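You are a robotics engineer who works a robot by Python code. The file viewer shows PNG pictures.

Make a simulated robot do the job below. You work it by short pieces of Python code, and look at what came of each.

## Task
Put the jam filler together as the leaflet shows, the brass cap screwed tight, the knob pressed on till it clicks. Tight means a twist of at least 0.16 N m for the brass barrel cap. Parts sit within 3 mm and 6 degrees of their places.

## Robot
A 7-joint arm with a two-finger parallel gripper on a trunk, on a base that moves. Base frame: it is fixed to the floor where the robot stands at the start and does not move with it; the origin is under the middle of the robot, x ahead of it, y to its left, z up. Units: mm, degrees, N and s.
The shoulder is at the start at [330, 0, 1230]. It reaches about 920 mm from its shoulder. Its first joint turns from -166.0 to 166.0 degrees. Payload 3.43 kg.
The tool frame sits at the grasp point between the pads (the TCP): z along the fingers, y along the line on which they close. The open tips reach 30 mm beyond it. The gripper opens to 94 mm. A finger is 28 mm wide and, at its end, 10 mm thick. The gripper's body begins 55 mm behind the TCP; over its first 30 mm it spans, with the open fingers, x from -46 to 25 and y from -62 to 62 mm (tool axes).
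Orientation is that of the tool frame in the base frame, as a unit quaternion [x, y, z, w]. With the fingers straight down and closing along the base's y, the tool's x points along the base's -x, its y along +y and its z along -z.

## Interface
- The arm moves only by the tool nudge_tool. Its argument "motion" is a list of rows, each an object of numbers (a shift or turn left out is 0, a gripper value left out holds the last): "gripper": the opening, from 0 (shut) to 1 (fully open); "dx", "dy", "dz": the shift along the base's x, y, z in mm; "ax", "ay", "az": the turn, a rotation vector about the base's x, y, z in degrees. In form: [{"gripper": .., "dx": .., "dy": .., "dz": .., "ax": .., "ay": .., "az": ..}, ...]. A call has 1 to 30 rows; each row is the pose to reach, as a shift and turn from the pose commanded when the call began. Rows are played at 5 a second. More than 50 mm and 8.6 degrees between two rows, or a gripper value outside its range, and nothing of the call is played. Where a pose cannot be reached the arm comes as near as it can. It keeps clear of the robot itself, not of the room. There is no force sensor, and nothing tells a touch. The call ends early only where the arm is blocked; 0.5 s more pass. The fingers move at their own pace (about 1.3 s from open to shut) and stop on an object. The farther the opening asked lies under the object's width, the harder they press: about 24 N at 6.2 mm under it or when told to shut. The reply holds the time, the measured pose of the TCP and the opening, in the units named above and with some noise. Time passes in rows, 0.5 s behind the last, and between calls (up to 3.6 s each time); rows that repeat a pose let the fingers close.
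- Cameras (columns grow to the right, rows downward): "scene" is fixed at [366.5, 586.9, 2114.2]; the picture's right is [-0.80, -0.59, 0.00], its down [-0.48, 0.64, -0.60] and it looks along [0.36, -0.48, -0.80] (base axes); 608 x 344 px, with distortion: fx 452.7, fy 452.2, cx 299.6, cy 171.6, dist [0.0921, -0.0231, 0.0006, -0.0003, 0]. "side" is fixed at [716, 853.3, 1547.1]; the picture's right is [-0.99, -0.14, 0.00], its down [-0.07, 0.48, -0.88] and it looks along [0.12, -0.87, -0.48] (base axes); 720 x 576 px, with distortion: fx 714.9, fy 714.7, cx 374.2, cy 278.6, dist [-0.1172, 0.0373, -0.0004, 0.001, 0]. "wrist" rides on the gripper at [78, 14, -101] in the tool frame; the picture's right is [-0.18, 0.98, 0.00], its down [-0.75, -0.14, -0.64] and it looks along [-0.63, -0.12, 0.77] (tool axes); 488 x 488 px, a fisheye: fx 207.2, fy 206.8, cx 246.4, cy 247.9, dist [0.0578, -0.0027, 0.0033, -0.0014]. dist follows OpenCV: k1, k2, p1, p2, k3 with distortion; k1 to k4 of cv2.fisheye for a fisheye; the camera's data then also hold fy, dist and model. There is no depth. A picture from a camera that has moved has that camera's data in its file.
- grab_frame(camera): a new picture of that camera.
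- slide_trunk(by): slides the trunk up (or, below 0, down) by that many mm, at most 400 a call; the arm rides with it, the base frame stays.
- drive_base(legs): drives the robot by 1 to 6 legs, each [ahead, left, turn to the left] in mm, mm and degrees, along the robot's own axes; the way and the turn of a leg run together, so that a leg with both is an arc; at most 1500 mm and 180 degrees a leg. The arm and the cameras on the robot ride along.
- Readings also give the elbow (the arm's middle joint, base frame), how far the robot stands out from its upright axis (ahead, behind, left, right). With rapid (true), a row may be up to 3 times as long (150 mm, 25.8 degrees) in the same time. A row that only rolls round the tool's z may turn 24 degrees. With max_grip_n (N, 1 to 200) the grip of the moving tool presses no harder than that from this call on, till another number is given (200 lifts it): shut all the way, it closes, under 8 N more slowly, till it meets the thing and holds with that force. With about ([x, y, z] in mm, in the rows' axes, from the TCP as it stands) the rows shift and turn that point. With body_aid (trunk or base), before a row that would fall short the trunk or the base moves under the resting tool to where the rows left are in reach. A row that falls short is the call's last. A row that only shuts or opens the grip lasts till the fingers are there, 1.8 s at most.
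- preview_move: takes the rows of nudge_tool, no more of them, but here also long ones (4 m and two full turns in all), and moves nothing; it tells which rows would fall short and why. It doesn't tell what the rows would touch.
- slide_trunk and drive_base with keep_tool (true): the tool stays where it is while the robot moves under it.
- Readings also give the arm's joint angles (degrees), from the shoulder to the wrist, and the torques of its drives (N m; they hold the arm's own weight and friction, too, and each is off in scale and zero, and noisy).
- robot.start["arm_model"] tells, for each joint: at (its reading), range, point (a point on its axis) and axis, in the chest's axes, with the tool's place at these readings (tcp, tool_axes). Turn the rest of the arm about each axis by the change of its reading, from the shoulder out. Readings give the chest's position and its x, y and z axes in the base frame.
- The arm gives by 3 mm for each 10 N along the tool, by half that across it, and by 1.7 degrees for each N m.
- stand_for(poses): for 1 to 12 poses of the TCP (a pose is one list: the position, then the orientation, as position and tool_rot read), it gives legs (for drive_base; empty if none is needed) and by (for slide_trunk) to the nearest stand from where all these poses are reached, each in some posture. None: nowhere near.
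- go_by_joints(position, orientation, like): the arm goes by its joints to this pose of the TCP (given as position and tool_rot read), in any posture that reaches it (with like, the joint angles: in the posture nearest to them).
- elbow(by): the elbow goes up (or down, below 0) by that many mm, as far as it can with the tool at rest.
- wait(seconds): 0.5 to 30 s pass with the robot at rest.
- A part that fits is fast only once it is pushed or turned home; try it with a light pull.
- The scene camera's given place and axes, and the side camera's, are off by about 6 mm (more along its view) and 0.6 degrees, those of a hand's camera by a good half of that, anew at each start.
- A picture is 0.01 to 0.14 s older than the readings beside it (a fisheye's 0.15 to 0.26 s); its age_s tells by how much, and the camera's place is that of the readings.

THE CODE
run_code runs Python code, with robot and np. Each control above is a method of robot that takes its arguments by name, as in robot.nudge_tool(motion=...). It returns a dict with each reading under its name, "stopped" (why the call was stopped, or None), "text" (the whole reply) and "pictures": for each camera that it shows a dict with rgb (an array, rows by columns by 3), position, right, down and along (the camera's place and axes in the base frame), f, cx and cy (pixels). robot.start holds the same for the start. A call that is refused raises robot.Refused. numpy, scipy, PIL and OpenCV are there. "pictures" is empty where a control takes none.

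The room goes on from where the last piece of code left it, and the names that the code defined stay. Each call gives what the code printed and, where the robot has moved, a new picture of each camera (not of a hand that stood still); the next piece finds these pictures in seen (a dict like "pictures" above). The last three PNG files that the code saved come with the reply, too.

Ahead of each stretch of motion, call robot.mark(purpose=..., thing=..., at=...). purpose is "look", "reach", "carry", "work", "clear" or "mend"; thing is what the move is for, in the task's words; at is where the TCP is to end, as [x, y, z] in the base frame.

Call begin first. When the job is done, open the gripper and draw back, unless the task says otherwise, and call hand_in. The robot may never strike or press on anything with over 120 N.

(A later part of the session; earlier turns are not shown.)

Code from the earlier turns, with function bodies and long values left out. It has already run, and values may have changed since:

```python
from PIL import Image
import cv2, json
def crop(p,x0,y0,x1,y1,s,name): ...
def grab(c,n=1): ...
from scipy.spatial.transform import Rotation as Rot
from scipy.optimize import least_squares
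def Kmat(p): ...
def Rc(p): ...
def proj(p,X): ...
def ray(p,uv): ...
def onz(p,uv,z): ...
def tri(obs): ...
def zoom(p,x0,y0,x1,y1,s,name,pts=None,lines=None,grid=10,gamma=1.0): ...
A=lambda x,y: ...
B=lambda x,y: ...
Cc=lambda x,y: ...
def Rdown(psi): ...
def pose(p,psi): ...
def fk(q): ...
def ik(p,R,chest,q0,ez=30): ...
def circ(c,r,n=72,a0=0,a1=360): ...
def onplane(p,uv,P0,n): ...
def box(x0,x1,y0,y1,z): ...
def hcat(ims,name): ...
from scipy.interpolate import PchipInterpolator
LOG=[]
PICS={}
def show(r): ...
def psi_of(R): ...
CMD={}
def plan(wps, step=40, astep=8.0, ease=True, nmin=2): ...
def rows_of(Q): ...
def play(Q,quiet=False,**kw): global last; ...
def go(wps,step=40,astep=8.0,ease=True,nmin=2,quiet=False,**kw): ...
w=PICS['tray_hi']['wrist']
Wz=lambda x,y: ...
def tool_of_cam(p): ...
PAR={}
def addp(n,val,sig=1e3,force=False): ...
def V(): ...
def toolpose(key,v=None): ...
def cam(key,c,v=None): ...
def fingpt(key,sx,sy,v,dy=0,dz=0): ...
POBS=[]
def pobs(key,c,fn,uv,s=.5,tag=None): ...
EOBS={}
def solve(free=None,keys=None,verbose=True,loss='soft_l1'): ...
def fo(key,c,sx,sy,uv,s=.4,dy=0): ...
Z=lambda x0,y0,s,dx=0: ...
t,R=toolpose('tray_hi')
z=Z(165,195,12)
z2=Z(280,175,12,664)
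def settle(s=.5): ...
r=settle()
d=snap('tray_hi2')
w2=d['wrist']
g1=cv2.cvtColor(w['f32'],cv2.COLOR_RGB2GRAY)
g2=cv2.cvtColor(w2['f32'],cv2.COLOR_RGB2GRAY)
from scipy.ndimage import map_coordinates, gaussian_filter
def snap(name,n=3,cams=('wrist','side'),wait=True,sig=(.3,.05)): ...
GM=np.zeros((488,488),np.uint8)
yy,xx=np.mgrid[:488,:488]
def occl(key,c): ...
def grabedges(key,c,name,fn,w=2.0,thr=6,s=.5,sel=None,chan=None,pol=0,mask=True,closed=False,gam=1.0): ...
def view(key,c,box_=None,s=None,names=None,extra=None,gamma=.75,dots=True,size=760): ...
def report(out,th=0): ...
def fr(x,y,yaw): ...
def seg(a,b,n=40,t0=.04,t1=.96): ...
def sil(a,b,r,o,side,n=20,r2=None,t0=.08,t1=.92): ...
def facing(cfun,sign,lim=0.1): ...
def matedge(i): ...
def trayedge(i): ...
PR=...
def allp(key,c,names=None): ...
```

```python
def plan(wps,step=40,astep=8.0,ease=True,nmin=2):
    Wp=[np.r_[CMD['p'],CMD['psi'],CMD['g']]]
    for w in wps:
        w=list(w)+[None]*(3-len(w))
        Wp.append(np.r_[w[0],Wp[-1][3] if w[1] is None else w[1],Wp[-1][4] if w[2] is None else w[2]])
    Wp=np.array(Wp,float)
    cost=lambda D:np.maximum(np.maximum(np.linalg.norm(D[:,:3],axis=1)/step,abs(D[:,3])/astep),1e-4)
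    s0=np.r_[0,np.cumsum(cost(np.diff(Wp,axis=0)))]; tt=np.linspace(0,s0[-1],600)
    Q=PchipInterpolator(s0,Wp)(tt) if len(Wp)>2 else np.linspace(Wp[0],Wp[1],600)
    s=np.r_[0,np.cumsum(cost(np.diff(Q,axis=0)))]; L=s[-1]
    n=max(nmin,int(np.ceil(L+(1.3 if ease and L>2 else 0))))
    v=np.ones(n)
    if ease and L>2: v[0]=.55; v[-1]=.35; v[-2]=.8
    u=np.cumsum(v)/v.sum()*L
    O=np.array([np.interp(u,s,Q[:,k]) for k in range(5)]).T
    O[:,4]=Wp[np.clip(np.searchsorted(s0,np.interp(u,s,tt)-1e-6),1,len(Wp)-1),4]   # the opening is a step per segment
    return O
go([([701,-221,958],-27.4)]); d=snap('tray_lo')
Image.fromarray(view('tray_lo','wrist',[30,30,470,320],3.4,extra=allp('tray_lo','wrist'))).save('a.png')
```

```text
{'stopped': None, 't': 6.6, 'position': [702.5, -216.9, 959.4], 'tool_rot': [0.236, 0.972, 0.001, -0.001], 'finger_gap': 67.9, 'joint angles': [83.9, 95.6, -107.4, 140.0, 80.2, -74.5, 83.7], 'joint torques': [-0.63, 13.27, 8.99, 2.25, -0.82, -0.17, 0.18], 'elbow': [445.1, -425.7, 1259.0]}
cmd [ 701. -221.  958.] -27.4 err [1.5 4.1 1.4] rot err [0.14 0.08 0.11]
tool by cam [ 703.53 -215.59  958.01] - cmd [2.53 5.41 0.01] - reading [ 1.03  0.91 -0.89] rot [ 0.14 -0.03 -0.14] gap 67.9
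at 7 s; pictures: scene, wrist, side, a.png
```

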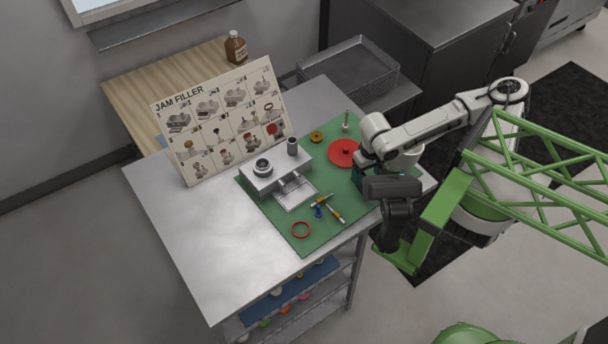

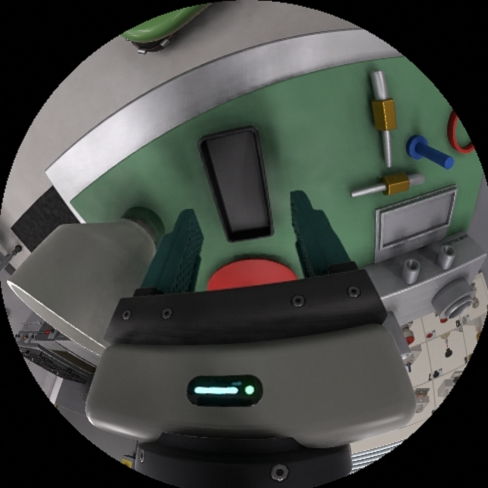

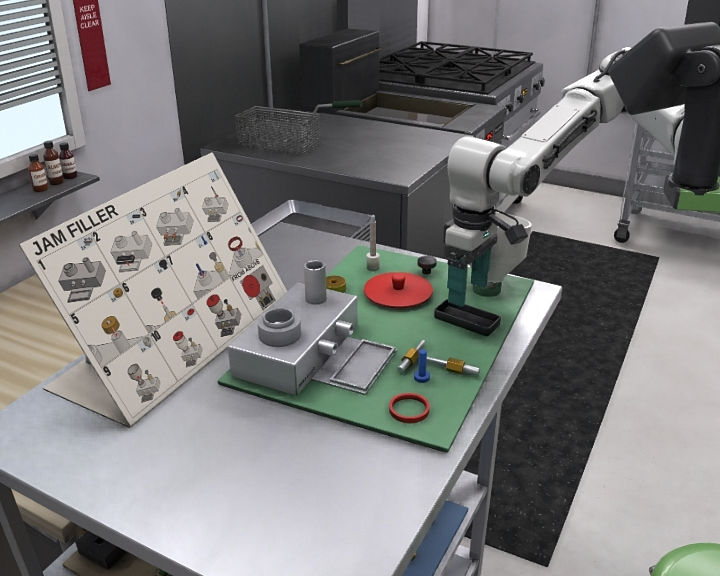

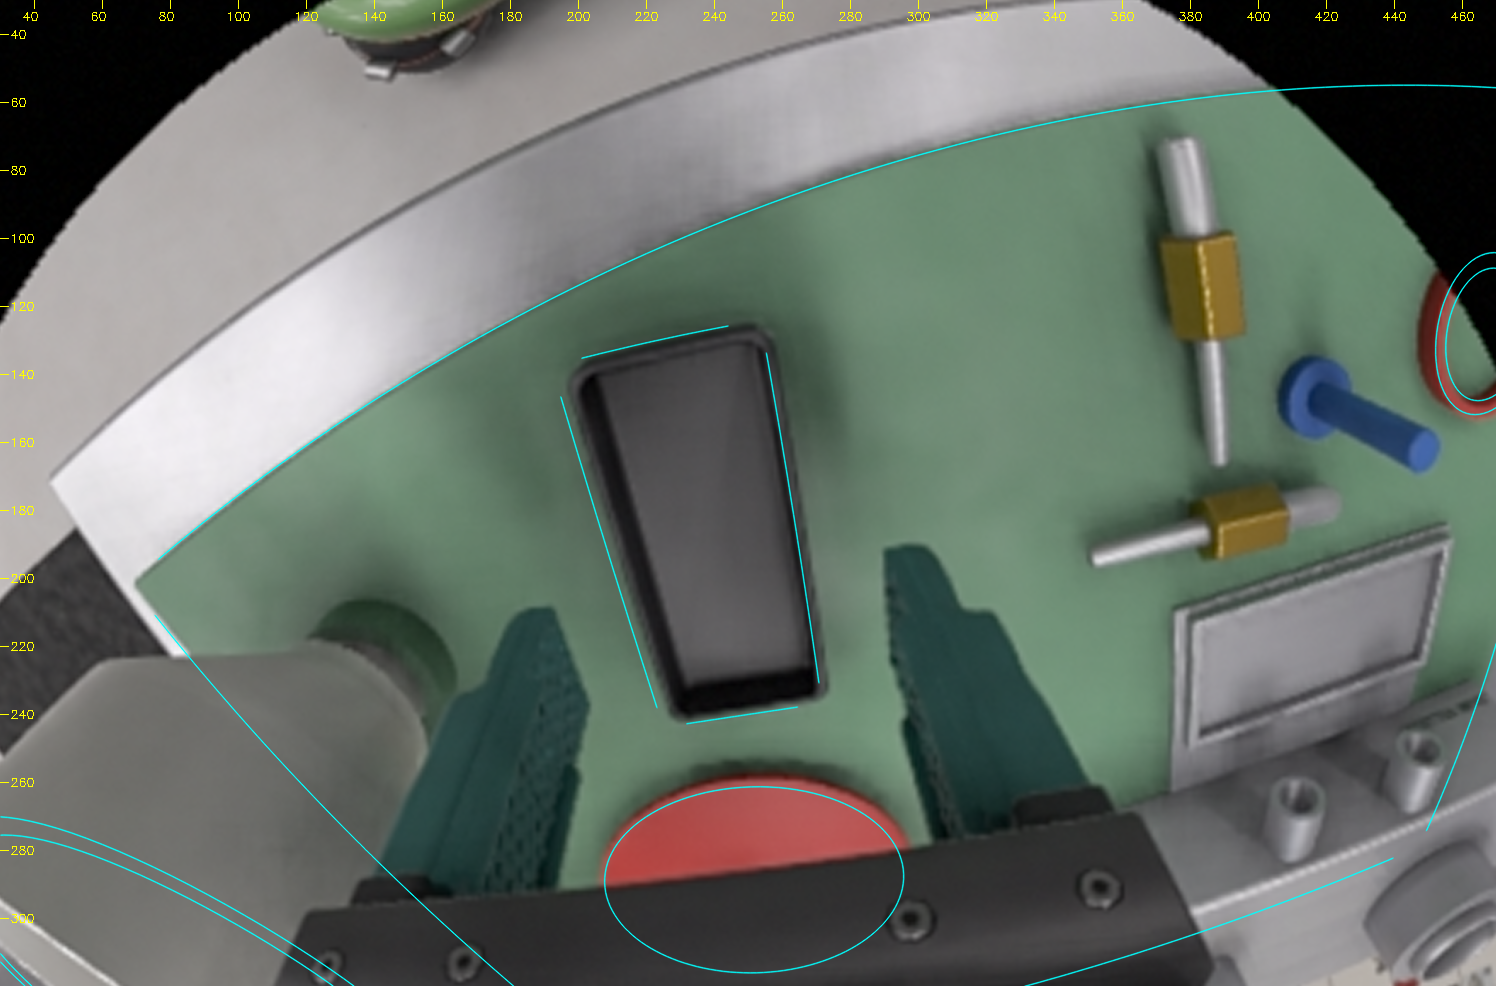

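```python
print(LOG[-1][1]['text'])
sc=grab('scene',4); PICS['tray_lo']['scene']=sc
hcat([view('tray_lo','side',[435,195,545,310],7,extra=allp('tray_lo','side',['hop'])),view('p0','side',[435,195,545,310],7,extra=allp('p0','side',['hop']))],'a.png')
Image.fromarray(view('tray_lo','wrist',[0,180,220,420],5,extra=allp('tray_lo','wrist',['hop']),gamma=.6)).save('b.png')
hcat([view('tray_lo','scene',[345,110,440,200],8,extra=allp('tray_lo','scene',['hop'])),view('p0','scene',[345,110,440,200],8,extra=allp('p0','scene',['hop']))],'c.png')
```

```text
t: 7.1
position: [702.5, -216.5, 958.9]
tool_rot: [0.238, 0.971, 0.001, -0.001]
finger_gap: 67.9
joint angles: [83.9, 95.5, -107.5, 140.0, 80.1, -74.5, 84.2]
joint torques: [-0.53, 12.7, 8.79, 2.85, -0.94, -0.09, 0.17]
elbow: [446.3, -426.3, 1257.0]
trunk travel left (down, up): [-425.0, 185.0]
robot x, y, heading: [42.9, -60.5, -0.1]
stands out: [712.0, 450.0, 331.0, 440.0]
chest position: [369.7, -60.3, 1231.5]
chest axes: [[1.0, 0.0, -0.0002], [0.0, 1.0, 0.0001], [0.0002, -0.0001, 1.0]]
at 7 s; pictures: a.png, b.png, c.png
```

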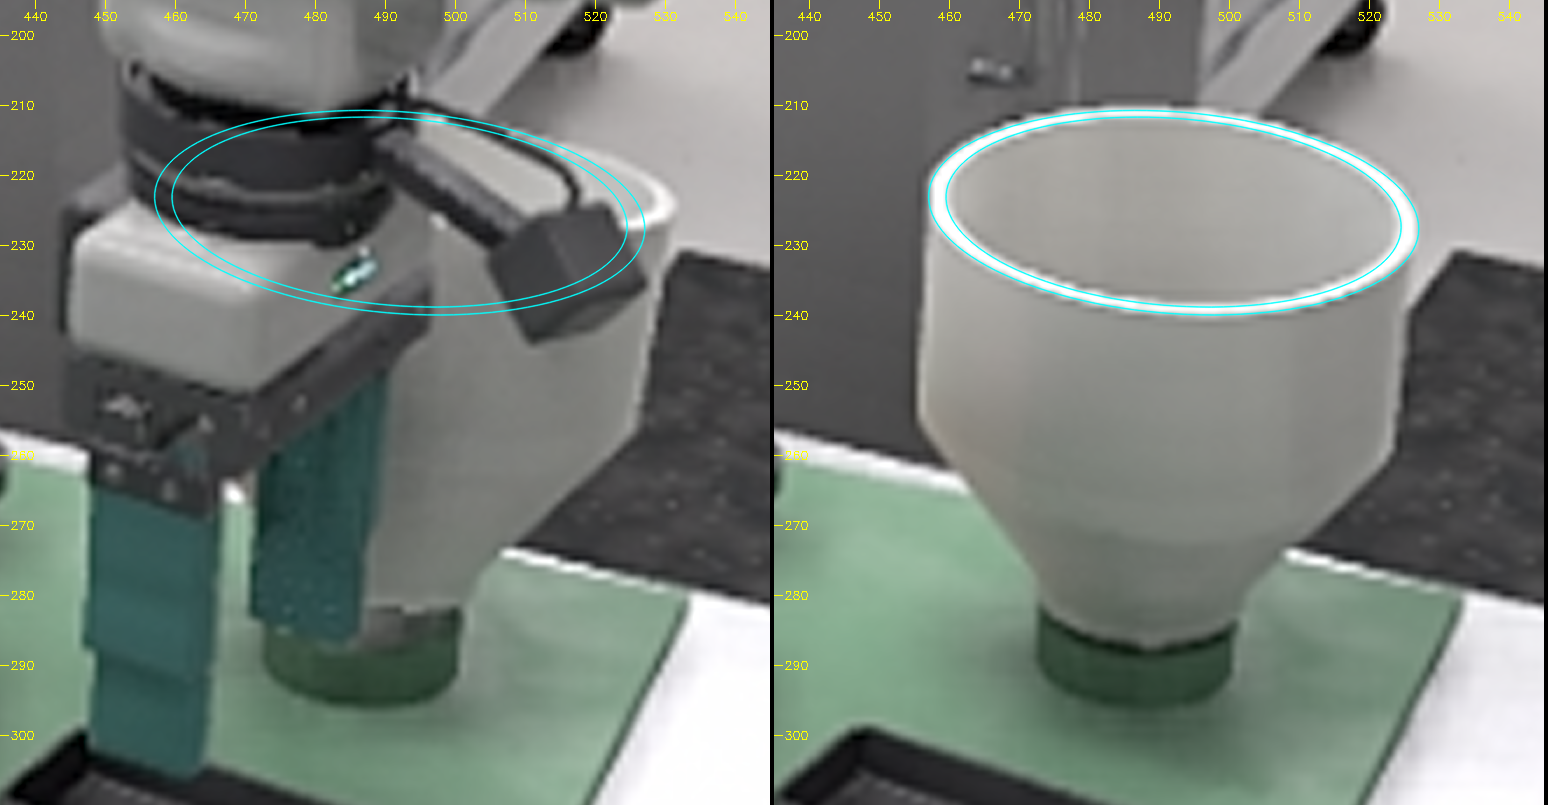

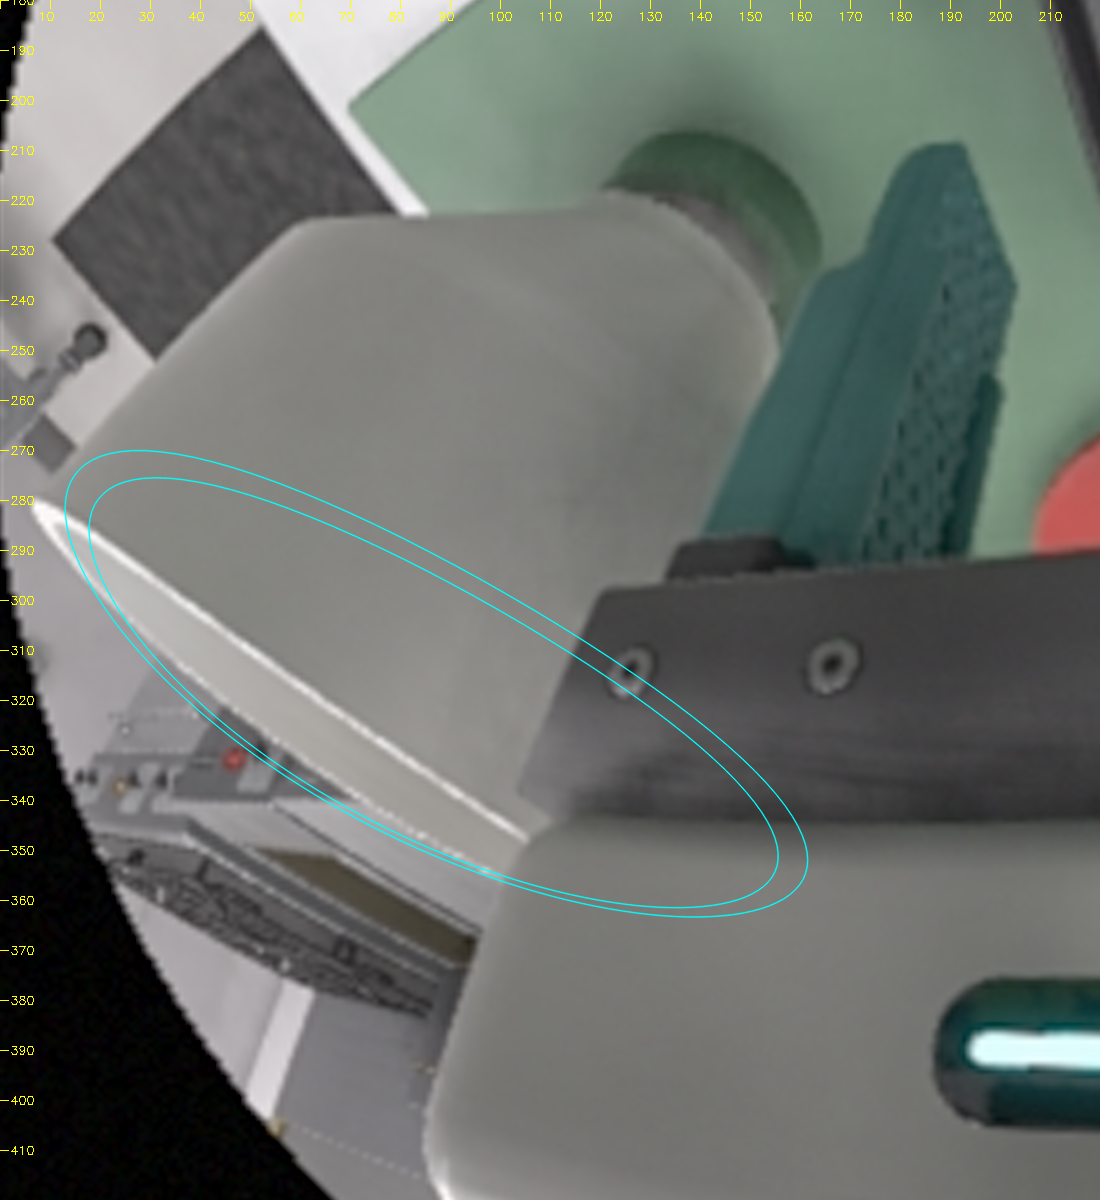

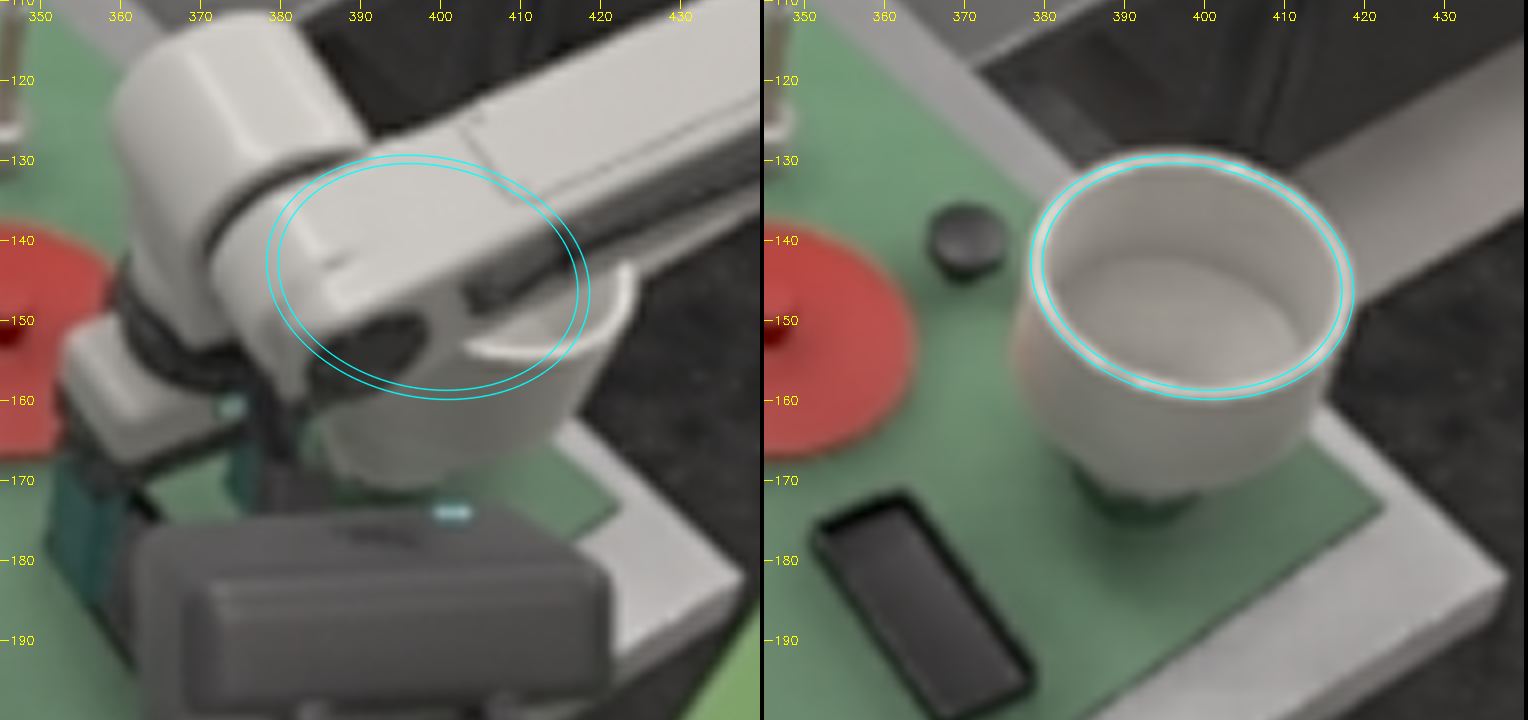

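```python
def tcirc(c,rv,r,h=0,n=120):
    Rm=Rot.from_rotvec(np.radians([rv[0],rv[1],0])).as_matrix(); return circ([0,0,h],r,n)@Rm.T+c
def curve_dist(p,L,uv):
    q=proj(p,L); a=q[:-1]; b=q[1:]; out=[]
    for u in np.atleast_2d(uv):
        t=np.clip(((u-a)*(b-a)).sum(1)/(((b-a)**2).sum(1)+1e-12),0,1); c=a+t[:,None]*(b-a); dd=np.linalg.norm(c-u,axis=1); j=np.argmin(dd)
        e=(b-a)[j]; w_=u-c[j]; out.append(dd[j]*np.sign(e[0]*w_[1]-e[1]*w_[0]))
    return np.array(out)
zw=Z(0,180,5); zs=Z(435,195,7); zc=Z(345,110,8)
ob=[('wrist',[zw(100,538),zw(200,603),zw(300,675),zw(400,748),zw(500,820),zw(100,590),zw(200,677),zw(300,757),zw(400,822),zw(490,870),zw(42,510)]),
('side',[zs(665,205),zs(640,172),zs(560,138),zs(440,118),zs(640,222),zs(440,221)]),('scene',[zc(626,275),zc(615,322),zc(560,350),zc(480,348)])]
def f(x): return np.concatenate([curve_dist(cam('tray_lo',c),tcirc(x[:3],x[3:5],60.8),uv) for c,uv in ob])
s=least_squares(f,[660,-355,1003,8,-3]); print(s.x,s.fun)
t,R=toolpose('tray_lo'); rim=(tcirc(s.x[:3],s.x[3:5],63)-t)@R; print('nearest rim pt in tool frame',rim[np.argmax(rim[:,1])])
ax=Rot.from_rotvec(np.radians([s.x[3],s.x[4],0])).as_matrix()[:,2]; print('foot',s.x[:3]-ax*136,'head',s.x[:3]-ax*118)
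hcat([view('tray_lo','side',[435,195,545,310],7,extra=[tcirc(s.x[:3],s.x[3:5],63),tcirc(s.x[:3],s.x[3:5],63,-62)]),view('tray_lo','wrist',[0,180,220,420],3.4,extra=[tcirc(s.x[:3],s.x[3:5],63),tcirc(s.x[:3],s.x[3:5],63,-62)])],'a.png')
# model-based gravity check of reading against forward kinematics
for q,r in LOG:
    a,b,_=fk(np.array(r['joint angles'])); print(q[:3],r['position'],a+r['chest position'],r['joint torques'])
```

```text
[ 656.51 -365.75 1003.21   10.64   -4.22] [-0.49  0.55  0.56  0.04 -0.68  0.22 -0.55  0.04  0.06 -0.26 -0.01 -0.    0.29  0.68 -0.04 -0.07 -0.28 -0.55  0.02  0.02  0.2 ]
nearest rim pt in tool frame [-27.22 -93.   -57.88]
foot [ 666.46 -340.67  869.92] head [ 665.14 -343.99  887.56]
[ 705. -236. 1035.] [703.2, -236.8, 1035.0] [ 705.01 -236.44 1033.84] [-1.24, 12.85, 7.77, 0.88, -0.8, -0.19, 0.2]
[ 705. -236. 1035.] [703.1, -236.9, 1035.0] [ 704.51 -236.59 1033.29] [-0.26, 12.45, 8.8, 0.86, -0.82, -0.04, 0.18]
[ 701. -221.  958.] [702.5, -216.9, 959.4] [ 702.96 -216.98  958.01] [-0.63, 13.27, 8.99, 2.25, -0.82, -0.17, 0.18]
[ 701. -221.  958.] [702.5, -216.5, 958.9] [ 702.71 -216.78  957.24] [-0.53, 12.7, 8.79, 2.85, -0.94, -0.09, 0.17]
at 7 s; pictures: a.png
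```

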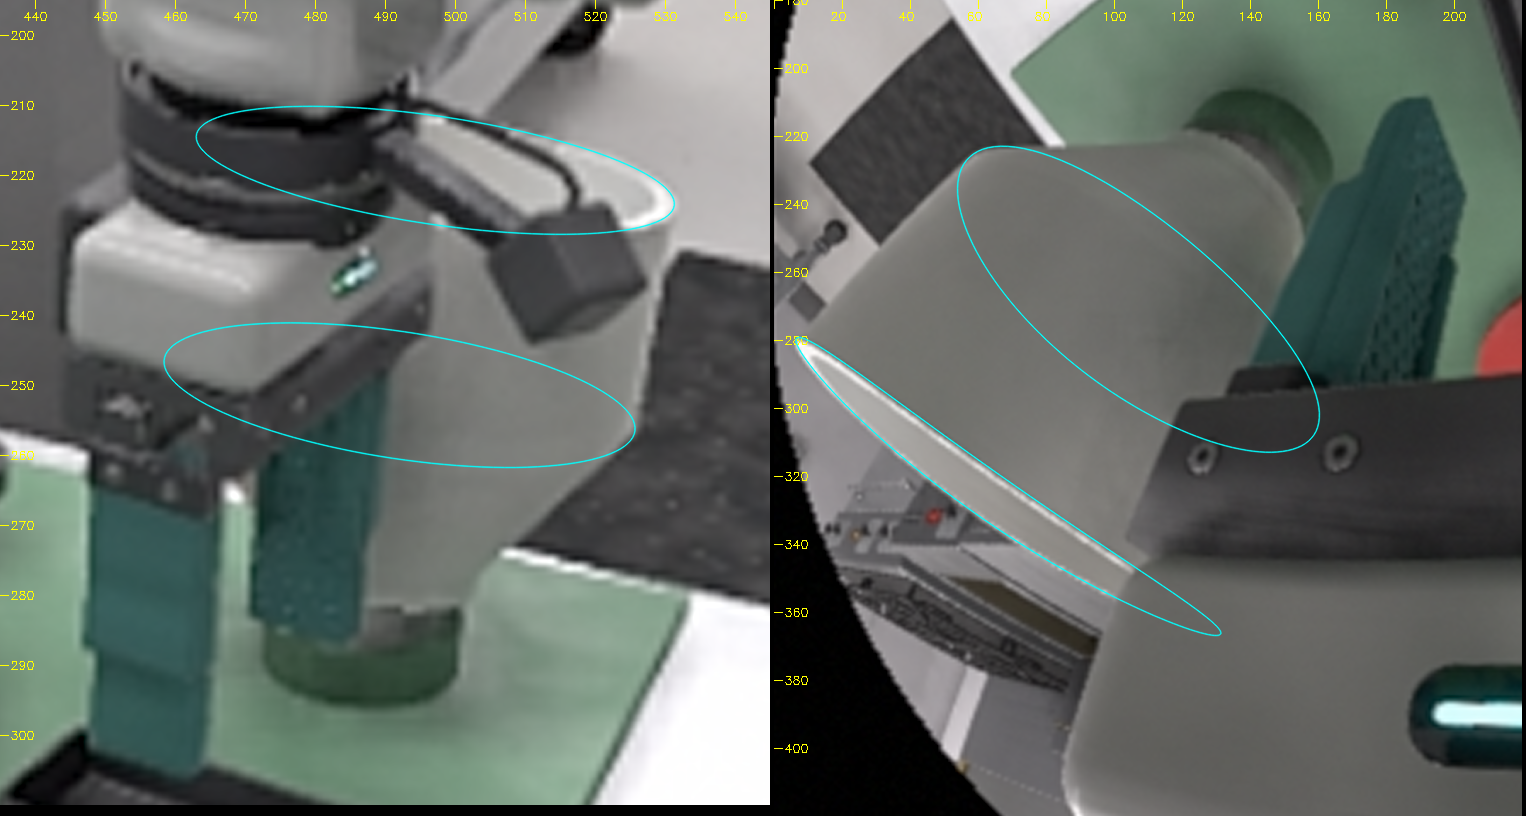

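```python
HOPT=s.x.copy()
print(robot.preview_move(motion=[dict(dx=0,dy=0,dz=0),dict(dz=-30),dict(dz=-60)])['text'])
zoom(PICS['tray_lo']['wrist'],340,60,480,300,5.5,'a.png',gamma=.8)
zoom(PICS['tray_lo']['wrist'],170,110,320,260,7,'b.png',gamma=.6)
zoom(PICS['tray_hi2']['wrist'],330,55,470,290,5.5,'c.png',gamma=.8)
```

```text
every row is in reach
at 7 s; pictures: scene, wrist, side, a.png, b.png, c.png
```

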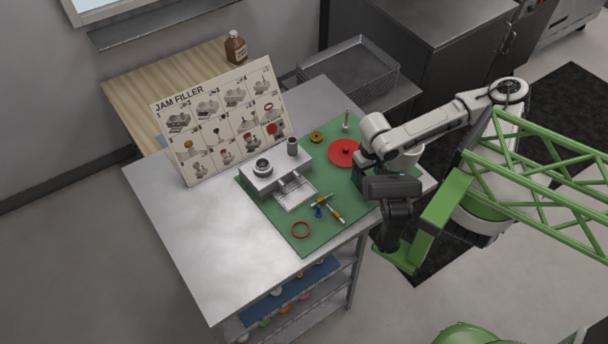

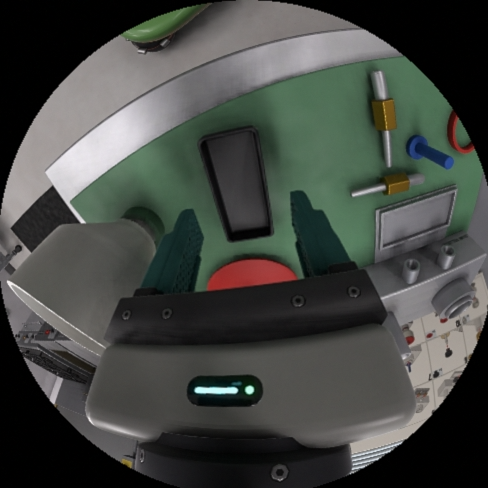

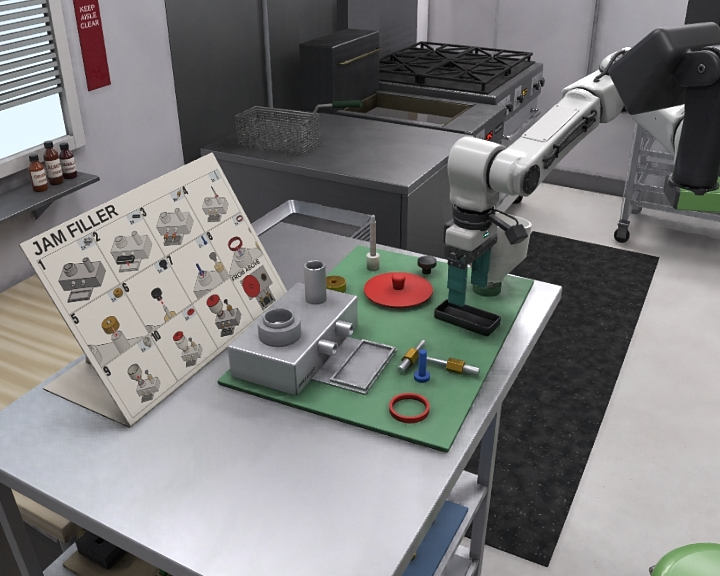

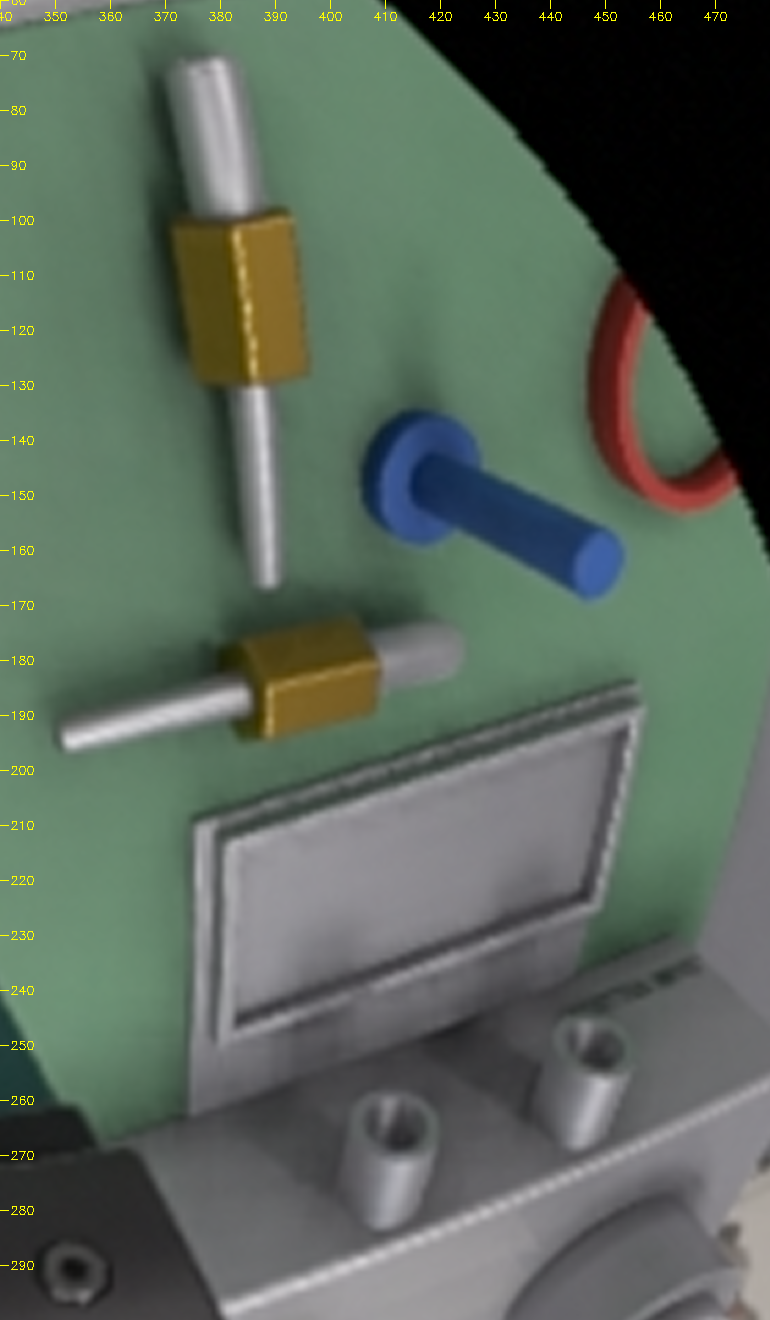

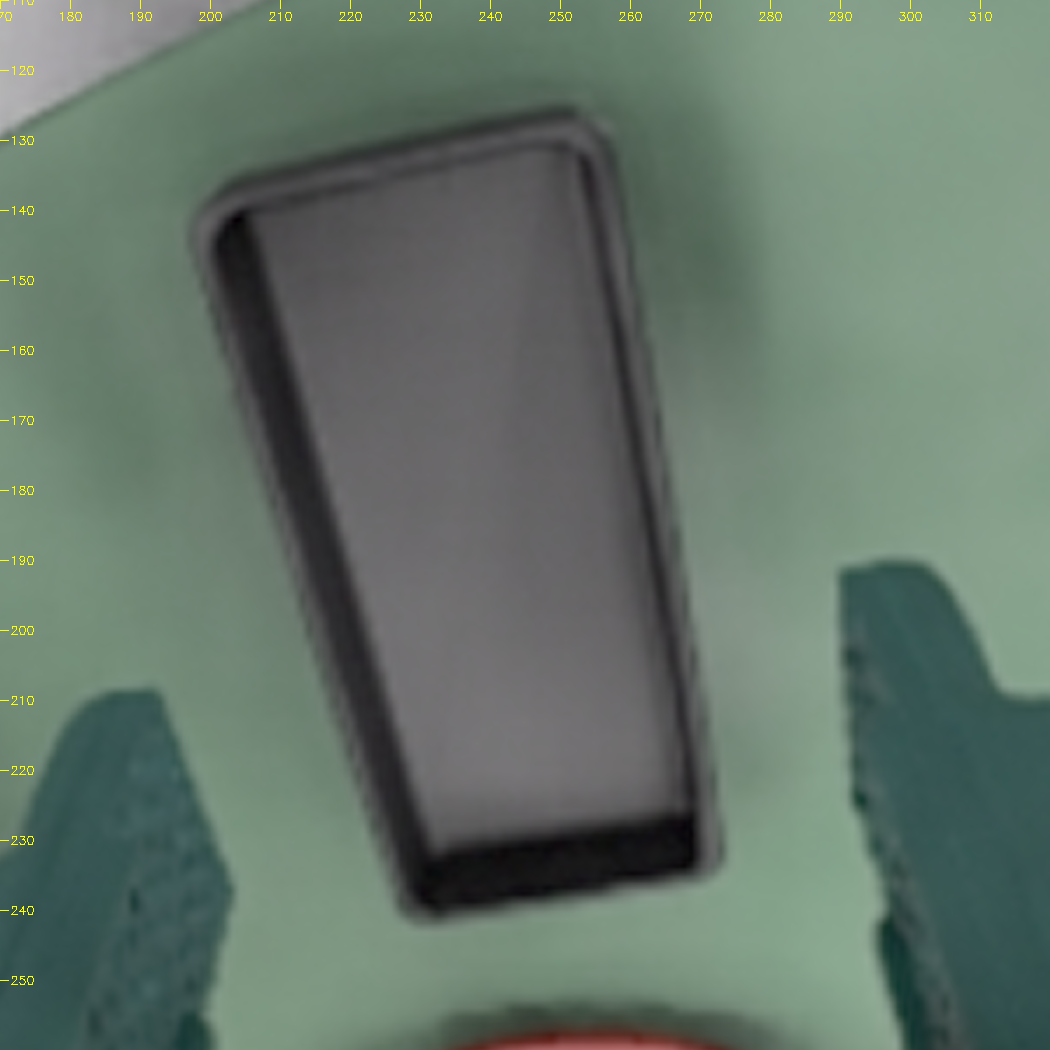

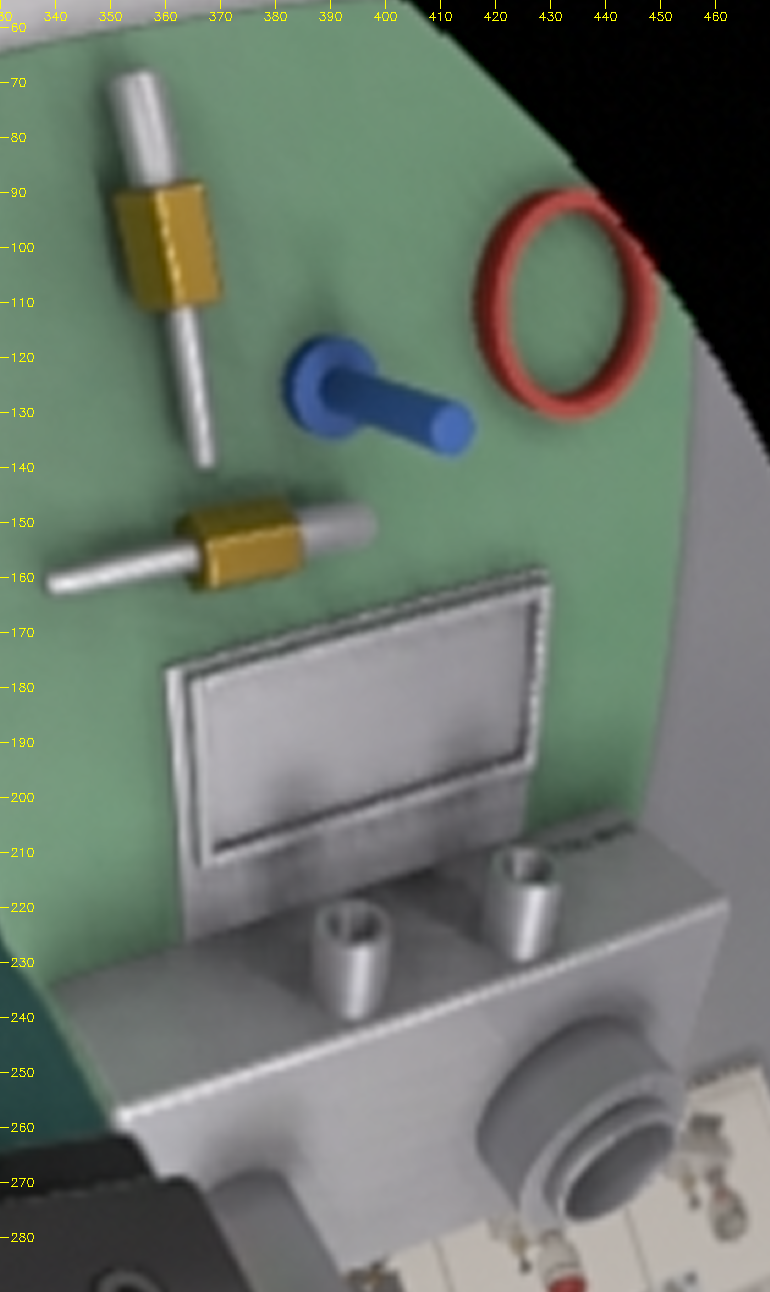

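```python
def Rz(a): return Rot.from_euler('z',a,degrees=True).as_matrix()
RX=np.array([[0,0,1.],[1,0,0],[0,1,0]])  # local z -> x
SOL={}  # name -> (kind, fn(v)->(origin,R,dims)); box dims (x0,x1,y0,y1,z0,z1); cyl dims (r,z0,z1[,rin])
def solid_edges(name):
    kind,f=SOL[name]; E={}
    if kind=='box':
        C=[(i,j,k) for i in(0,1) for j in(2,3) for k in(4,5)]
        for a in C:
            for b in C:
                if a<b and sum(x!=y for x,y in zip(a,b))==1:
                    def fn(v,o,a=a,b=b):
                        O,R,d=f(v); d=np.array(d); A_,B_=d[list(a)],d[list(b)]; L=np.linalg.norm(B_-A_); e=min(.3,EM.get(name,2.5)/L)
                        return seg(A_,B_,NS.get(name,30),e,1-e)@R.T+O
                    E['%s.%d%d%d-%d%d%d'%((name,)+a+b)]=fn
    else:
        d0=f(V())[2]
        for k in(1,2):
            E['%s.c%d'%(name,k)]=lambda v,o,k=k:(lambda O,R,d:circ([0,0,d[k]],d[0],NS.get(name,60))@R.T+O)(*f(v))
        if len(d0)>3: E[name+'.i2']=lambda v,o:(lambda O,R,d:circ([0,0,d[2]],d[3],NS.get(name,60))@R.T+O)(*f(v))
        for sd in(-1,1):
            def fn(v,o,sd=sd):
                O,R,d=f(v); return sil(O+R[:,2]*d[1],O+R[:,2]*d[2],d[0],o,sd,24)
            E['%s.s%d'%(name,sd)]=fn
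    return E
EM={};NS={}
def hidden(X,o,names,v,sh=.2):
    hid=np.zeros(len(X),bool); D=o-X; D/=np.linalg.norm(D,axis=1)[:,None]
    for n in names:
        kind,f=SOL[n]; O,R,d=f(v); P_=(X-O)@R; U=D@R; U=np.where(abs(U)<1e-9,1e-9,U); lo=np.full(len(X),0.); hi=np.full(len(X),np.linalg.norm(o-X,axis=1))
        slabs=[(0,d[0],d[1]),(1,d[2],d[3]),(2,d[4],d[5])] if kind=='box' else [(2,d[1],d[2])]
        for k,a,b in slabs:
            t1=(a+sh-P_[:,k])/U[:,k]; t2=(b-sh-P_[:,k])/U[:,k]; lo=np.maximum(lo,np.minimum(t1,t2)); hi=np.minimum(hi,np.maximum(t1,t2))
        if kind=='cyl':
            a=U[:,0]**2+U[:,1]**2; b=P_[:,0]*U[:,0]+P_[:,1]*U[:,1]; c=P_[:,0]**2+P_[:,1]**2-(d[0]-sh)**2; q=b*b-a*c; sq=np.sqrt(np.maximum(q,0))
            lo=np.maximum(lo,(-b-sq)/a); hi=np.where(q>0,np.minimum(hi,(-b+sq)/a),-1)
        hid|=hi>lo
    return hid
addp('body',[921,-80,-16.1]) # middle of the front face, yaw
addp('bdim',[114,108,61]); addp('plate',[106,63.5,3]); addp('frame',[-75,28,58.5,8]); addp('ports',[29.5,46,25,9.3,6.5])
addp('sockp',[57,52,33,27,24,36,20.5]); addp('barp',[57,-68,17,127,12.5])
addp('n1p',[789,-87,70]); addp('n2p',[716,-72,164]); addp('nd',[13,8,6,39,3.6,55])
addp('valvep',[767,-44]); addp('vd',[12,6,5.3,54]); addp('pistp',[891,-391]); addp('pd',[11.5,26,5.2,108,3,119]); addp('capp',[953,-298]); addp('cd',[21,21,6])
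addp('knobp',[784,-389]); addp('kd',[8,17,17.5,30]); addp('lidp',[832,-304]); addp('ld',[64,8,11,10.5,37]); addp('rp',[779,35]); addp('rd',[29,8,24]); addp('trp',[700,-221,-27.5]); addp('td',[55,25,16])
def bf(v): b=v['body']; return np.array([b[0],b[1],v['z0'][0]]),Rz(b[2])
def onb(v,x,y,z=0): O,R=bf(v); return O+R@np.array([x,y,z])
def at0(v,n): return np.array([v[n][0],v[n][1],v['z0'][0]])
I3=np.eye(3)
SOL['body']=('box',lambda v:(*bf(v),(0,v['bdim'][0],-v['bdim'][1],v['bdim'][1],0,v['bdim'][2])))
SOL['plate']=('box',lambda v:(*bf(v),(-v['plate'][0],0,-v['plate'][1],v['plate'][1],0,v['plate'][2])))
SOL['frame']=('box',lambda v:(*bf(v),(v['frame'][0]-v['frame'][1],v['frame'][0]+v['frame'][1],-v['frame'][2],v['frame'][2],v['plate'][2],v['frame'][3])))
for nm,sg in(('portL',1),('portR',-1)):
    SOL[nm]=('cyl',lambda v,sg=sg:(onb(v,0,sg*v['ports'][0],v['ports'][1]),Rz(v['body'][2]+180)@RX,(v['ports'][3],0,v['ports'][2],v['ports'][4])))
SOL['boss']=('cyl',lambda v:(onb(v,*v['sockp'][:2]),I3,(v['sockp'][2],v['bdim'][2],v['bdim'][2]+v['sockp'][3])))
SOL['lip']=('cyl',lambda v:(onb(v,*v['sockp'][:2]),I3,(v['sockp'][4],v['bdim'][2]+v['sockp'][3],v['bdim'][2]+v['sockp'][5],v['sockp'][6])))
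SOL['barrel']=('cyl',lambda v:(onb(v,*v['barp'][:2]),I3,(v['barp'][2],v['bdim'][2],v['barp'][3],v['barp'][4])))
def nozzle(n,pf):
    SOL[n+'B']=('box',lambda v:(*pf(v),(-v['nd'][0],v['nd'][0],-v['nd'][1],v['nd'][1],-v['nd'][1],v['nd'][1])))
    SOL[n+'S']=('cyl',lambda v:(pf(v)[0],pf(v)[1]@RX,(v['nd'][2],v['nd'][0],v['nd'][3])))
    SOL[n+'T']=('cyl',lambda v:(pf(v)[0],pf(v)[1]@RX,(v['nd'][4],-v['nd'][5],-v['nd'][0]))); EM[n+'B']=2; return [n+'B',n+'S',n+'T']
for n in('n1','n2'): nozzle(n,lambda v,n=n:(at0(v,n+'p')+[0,0,v['nd'][1]],Rz(v[n+'p'][2])))
def valve(n,pf):
    SOL[n+'D']=('cyl',lambda v:(*pf(v),(v['vd'][0],0,v['vd'][1]))); SOL[n+'S']=('cyl',lambda v:(*pf(v),(v['vd'][2],v['vd'][1],v['vd'][3]))); return [n+'D',n+'S']
def piston(n,pf):
    SOL[n+'H']=('cyl',lambda v:(*pf(v),(v['pd'][0],0,v['pd'][1]))); SOL[n+'R']=('cyl',lambda v:(*pf(v),(v['pd'][2],v['pd'][1],v['pd'][3]))); SOL[n+'T']=('cyl',lambda v:(*pf(v),(v['pd'][4],v['pd'][3],v['pd'][5]))); return [n+'H',n+'R',n+'T']
def capm(n,pf): SOL[n]=('cyl',lambda v:(*pf(v),(v['cd'][0],0,v['cd'][1],v['cd'][2]))); return [n]
def knobm(n,pf):
    SOL[n+'S']=('cyl',lambda v:(*pf(v),(v['kd'][0],0,v['kd'][1]))); SOL[n+'H']=('cyl',lambda v:(*pf(v),(v['kd'][2],v['kd'][1],v['kd'][3]))); return [n+'S',n+'H']
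def lidm(n,pf):
    SOL[n+'D']=('cyl',lambda v:(*pf(v),(v['ld'][0],v['ld'][1],v['ld'][2]))); SOL[n+'K']=('cyl',lambda v:(*pf(v),(v['ld'][3],v['ld'][2],v['ld'][4]))); NS[n+'D']=140; return [n+'D',n+'K']
def ringm(n,pf): SOL[n]=('cyl',lambda v:(*pf(v),(v['rd'][0],0,v['rd'][1],v['rd'][2]))); return [n]
def traym(n,pf): SOL[n]=('box',lambda v:(*pf(v),(-v['td'][0],v['td'][0],-v['td'][1],v['td'][1],0,v['td'][2]))); EM[n]=8; return [n]
up=lambda n:(lambda v:(at0(v,n),I3))
valve('valve',up('valvep')); piston('pist',up('pistp')); capm('cap',up('capp')); knobm('knob',up('knobp')); lidm('lid',up('lidp')); ringm('ring',up('rp')); traym('tray',lambda v:(at0(v,'trp'),Rz(v['trp'][2])))
SOL['mat']=('box',lambda v:(at0(v,'mat'),Rz(v['mat'][2]),(-v['mat'][3],v['mat'][3],-v['mat'][4],v['mat'][4],-5,0))); NS['mat']=90; EM['mat']=10
SOL['hop0']=('cyl',lambda v:(np.array([661,-352,867.]),I3,(72,0,145)))
BODY=['body','plate','frame','portL','portR','boss','lip','barrel','mat']
START=BODY+['n1B','n1S','n1T','n2B','n2S','n2T','valveD','valveS','pistH','pistR','pistT','cap','knobS','knobH','lidD','lidK','ring','tray']
def vis_edges(key,c,names,occ=None,skip=()):
    p=cam(key,c); v=V(); o=p['position']; out={}
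    for n in names:
        for en,fn in solid_edges(n).items():
            if any(s_ in en for s_ in skip): continue
            X=fn(v,o); h=hidden(X,o,(occ or names),v)
            if (~h).sum()>2: out[en]=(fn,X,~h)
    return out
def overlay(key,c,names,box_=None,s=None,occ=None,size=760,gamma=.75,dots=False,extra=None):
    L=[]
    for en,(fn,X,ok) in vis_edges(key,c,names,occ).items():
        ii=np.where(ok)[0]
        L+=[X[g] for g in np.split(ii,np.where(np.diff(ii)>1)[0]+1) if len(g)>1]
    L+=extra or []
    p=cam(key,c)
    if box_ is None:
        q=np.vstack([proj(p,l) for l in L]); box_=[max(0,int(q[:,0].min())-8),max(0,int(q[:,1].min())-8),int(q[:,0].max())+9,int(q[:,1].max())+9]
    x0,y0,x1,y1=box_; s=s or min(14,size/max(x1-x0,y1-y0))
    c_=zoom(p,x0,y0,x1,y1,s,None,lines=L,gamma=gamma,grid=10 if s>4.5 else 20)
    if dots:
        for k,o in EOBS.items():
            if k[:2]==(key,c):
                for q in (o['uv']-[x0,y0])*s: cv2.circle(c_,(int(round(q[0]*16)),int(round(q[1]*16))),20,(255,0,255),-1,cv2.LINE_AA,4)
    return c_
def save(im,n): Image.fromarray(im).save(n)
# clicked points
for n,X in dict(frFR=[815,-110,875],frFL=[850,2,875],frBL=[903,-12,875],frBR=[868,-125,875],n2tip=[770,-88,878]).items(): addp(n,X)
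z=Z(340,60,5.5)
for n,uv in dict(valve=(598,564),n2tip=(267,584),n2end=(199,65),n1tip=(62,740),n1end=(455,648),port1=(592,1047),port2=(394,1125),plateFR=(194,821),plateFL=(638,682),frFR=(224,836),frFL=(641,706),frBL=(598,904),frBR=(223,1036),bodyFR=(224,1310)).items(): pobs('tray_lo','wrist',n,z(*uv),.5)
z=Z(330,55,5.5)
for n,uv in dict(valve=(452,427),n2tip=(206,463),n2end=(133,75),n1tip=(48,585),n1end=(368,524),port1=(527,869),port2=(355,924),plateFR=(166,667),plateFL=(546,567),frFR=(196,683),frFL=(547,588),frBL=(531,763),frBR=(204,862),bodyFR=(117,1116),bodyFL=(729,903),sock=(615,1158)).items(): pobs('tray_hi2','wrist',n,z(*uv),.5)
for n,uv in dict(frFR=(1290,750),frFL=(1086,1037),frBL=(843,970),frBR=(1066,695)).items(): pobs('p0','side',n,A(*uv),.5)
pobs('tray_lo','wrist','matFR',Z(0,180,5)(348,107),.5)
z=Z(170,110,7); fo('tray_lo','wrist',1,-1,z(159,689)); fo('tray_lo','wrist',-1,-1,z(236,890)); fo('tray_lo','wrist',1,1,z(838,570))
z=Z(435,195,7); fo('tray_lo','side',-1,1,z(89,754),.6,8); fo('tray_lo','side',1,1,z(196,778),.6,8); fo('tray_lo','side',-1,-1,z(251,620),.5); fo('tray_lo','side',1,-1,z(347,648),.6)
PAR['e_tray_lo']['s']=np.array([3,3,3,.5,.5,.5])
pts=[n for n in PAR if len(PAR[n]['v'])==3 and any(o[5]==n for o in POBS)]
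out=solve(free=pts+['side','scene','wrist','fing']+[n for n in PAR if n.startswith('e_')]); report(out)
```

```text
side [-1.22  2.93  2.94 -0.08  0.21  0.06] +- [3.3  3.75 4.99 0.18 0.15 0.17]
scene [-1.    2.66 -2.77 -0.43 -0.17  0.  ] +- [5.03 5.14 5.92 0.2  0.2  0.17]
wrist [ 0.94 -0.35  1.21 -0.19  0.19  0.15] +- [0.93 0.87 1.11 0.25 0.22 0.14]
fing [13.57  0.96 29.92  0.03 -0.25] +- [0.16 0.28 0.59 0.59 0.74]
matFL [717.54 108.1  869.95] +- [1.47 3.5  3.56]
matBL [1080.07    5.13  867.1 ] +- [3.   4.2  4.13]
matFR [ 573.36 -389.54  866.51] +- [1.24 3.23 2.8 ]
matBR [ 937.37 -497.51  866.2 ] +- [2.52 6.51 4.49]
bodyFL [948.56  24.27 927.94] +- [1.79 1.83 1.82]
bodyBL [1058.22   -2.27  931.13] +- [2.82 4.1  3.68]
bodyFR [ 889.66 -182.29  927.92] +- [1.7  1.32 1.73]
barrel [ 955.68 -160.94  993.62] +- [2.19 4.11 3.05]
sock [989.01 -46.41 962.44] +- [1.95 1.67 1.8 ]
plateFL [847.04   8.4  872.13] +- [1.48 1.7  1.76]
plateFR [ 811.52 -113.5   872.32] +- [1.36 1.29 1.69]
cap [ 952.05 -297.    888.28] +- [2.33 5.02 3.85]
rodtip [ 890.01 -389.8   985.49] +- [2.04 5.13 3.26]
knob [ 783.66 -388.11  898.33] +- [1.62 5.18 3.54]
lidknob [ 830.81 -302.54  904.65] +- [1.65 2.13 2.2 ]
hop [ 665.91 -338.73 1003.27] +- [1.24 4.37 2.64]
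valve [765.67 -44.11 920.26] +- [1.16 1.43 1.49]
ring [778.1   34.16 876.13] +- [1.39 1.92 1.87]
n1tip [ 769.76 -133.96  880.6 ] +- [1.21 1.18 1.63]
n1end [799.63 -49.95 881.4 ] +- [1.3  1.46 1.63]
n2end [678.79 -62.15 880.55] +- [1.06 1.36 1.56]
port1 [902.32 -42.49 913.27] +- [1.63 1.53 1.7 ]
port2 [885.67 -99.53 913.36] +- [1.59 1.34 1.66]
leafTL [1312.73   73.61 1125.12] +- [4.48 4.23 3.42]
leafTR [1172.78 -320.2  1124.28] +- [3.61 5.2  3.33]
leafBL [1174.82  122.26  862.1 ] +- [3.77 4.24 4.59]
e_p1 [ 0.01  0.03 -0.08 -0.    0.   -0.  ] +- [0.28 0.3  0.29 0.06 0.06 0.06]
e_p0 [ 0.02 -0.05  0.11  0.   -0.    0.  ] +- [0.28 0.3  0.29 0.06 0.06 0.06]
e_tray_hi [-0.26  0.04  0.12  0.04 -0.01  0.  ] +- [0.68 0.68 0.75 0.16 0.16 0.13]
e_tray_hi2 [ 0.01  0.01 -0.03  0.   -0.   -0.  ] +- [0.29 0.29 0.29 0.05 0.05 0.05]
e_tray_lo [-1.51 -0.67 -0.49 -0.21 -0.36 -0.17] +- [0.69 0.79 0.84 0.25 0.22 0.14]
frFR [ 815.64 -109.75  877.85] +- [1.35 1.32 1.65]
frFL [847.8    3.3  878.15] +- [1.46 1.69 1.73]
frBL [903.57 -12.45 878.2 ] +- [1.63 1.69 1.81]
frBR [ 870.8  -124.93  878.28] +- [1.55 1.34 1.73]
n2tip [762.65 -86.88 882.44] +- [2.82 2.25 4.55]
p0 scene port2 [-0.24  1.22]
p0 wrist fing [0.26 1.03]
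p0 wrist fing [-0.16 -2.03]
tray_lo wrist bodyFR [-21.59   6.83]
tray_hi2 wrist sock [0.26 2.13]
tray_lo side fing [ 0.45 -1.23]
at 7 s; pictures: none, as the robot has not moved
```

```python
POBS[:]=[o for o in POBS if not(o[0]=='tray_lo' and o[5]=='bodyFR') and not(o[0]=='tray_hi2' and o[5]=='sock') and o[0]!='tray_hi']
out=solve(free=pts+['side','scene','wrist','fing']+[n for n in PAR if n.startswith('e_')],verbose=False)
v=V()
def setp(n,val): PAR[n]['v']=np.array(val,float); PAR[n]['p']=np.array(val,float)
setp('z0',[868]); c=(v['bodyFL']+v['bodyFR'])/2; setp('body',[c[0]-1,c[1],-16]); setp('bdim',[115,108,60])
O,R=bf(V())
for n in['sock','barrel','port1','port2','plateFL','plateFR','frFL','frFR','frBL','frBR','bodyBL']: print(n,(v[n]-O)@R)
setp('valvep',v['valve'][:2]); setp('pistp',v['rodtip'][:2]); setp('capp',v['cap'][:2]); setp('knobp',v['knob'][:2]); setp('lidp',v['lidknob'][:2]); setp('rp',v['ring'][:2])
u=(v['n1end']-v['n1tip'])[:2]; print(np.linalg.norm(u)); u/=np.linalg.norm(u); setp('n1p',[*(v['n1end'][:2]-37*u),np.degrees(np.arctan2(u[1],u[0]))])
u=(v['n2end']-v['n2tip'])[:2]; print(np.linalg.norm(u)); u/=np.linalg.norm(u); setp('n2p',[*(v['n2end'][:2]-37*u),np.degrees(np.arctan2(u[1],u[0]))])
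setp('nd',[13,9,6,37,3.6,52]); setp('mat',[827,-193.5,-16,190,260])
save(overlay('p0','side',START,[210,205,545,455],4.6,START+['hop0']),'a.png')
save(overlay('tray_lo','wrist',START,[180,55,488,325],5,START),'b.png')
```

```text
sock [58.51 52.01 95.74]
barrel [ 58.52 -68.02 125.95]
port1 [-25.07  30.64  45.17]
port2 [-25.35 -28.82  45.17]
plateFL [-92.46  64.42   4.08]
plateFR [-92.99 -62.46   4.25]
frFL [-90.2   59.65  10.11]
frFR [-90.   -57.82   9.81]
frBL [-32.27  59.85  10.1 ]
frBR [-32.84 -57.22  10.14]
bodyBL [113.37 112.67  63.47]
89.02047865421275
87.48424227981704
at 7 s; pictures: a.png, b.png
```

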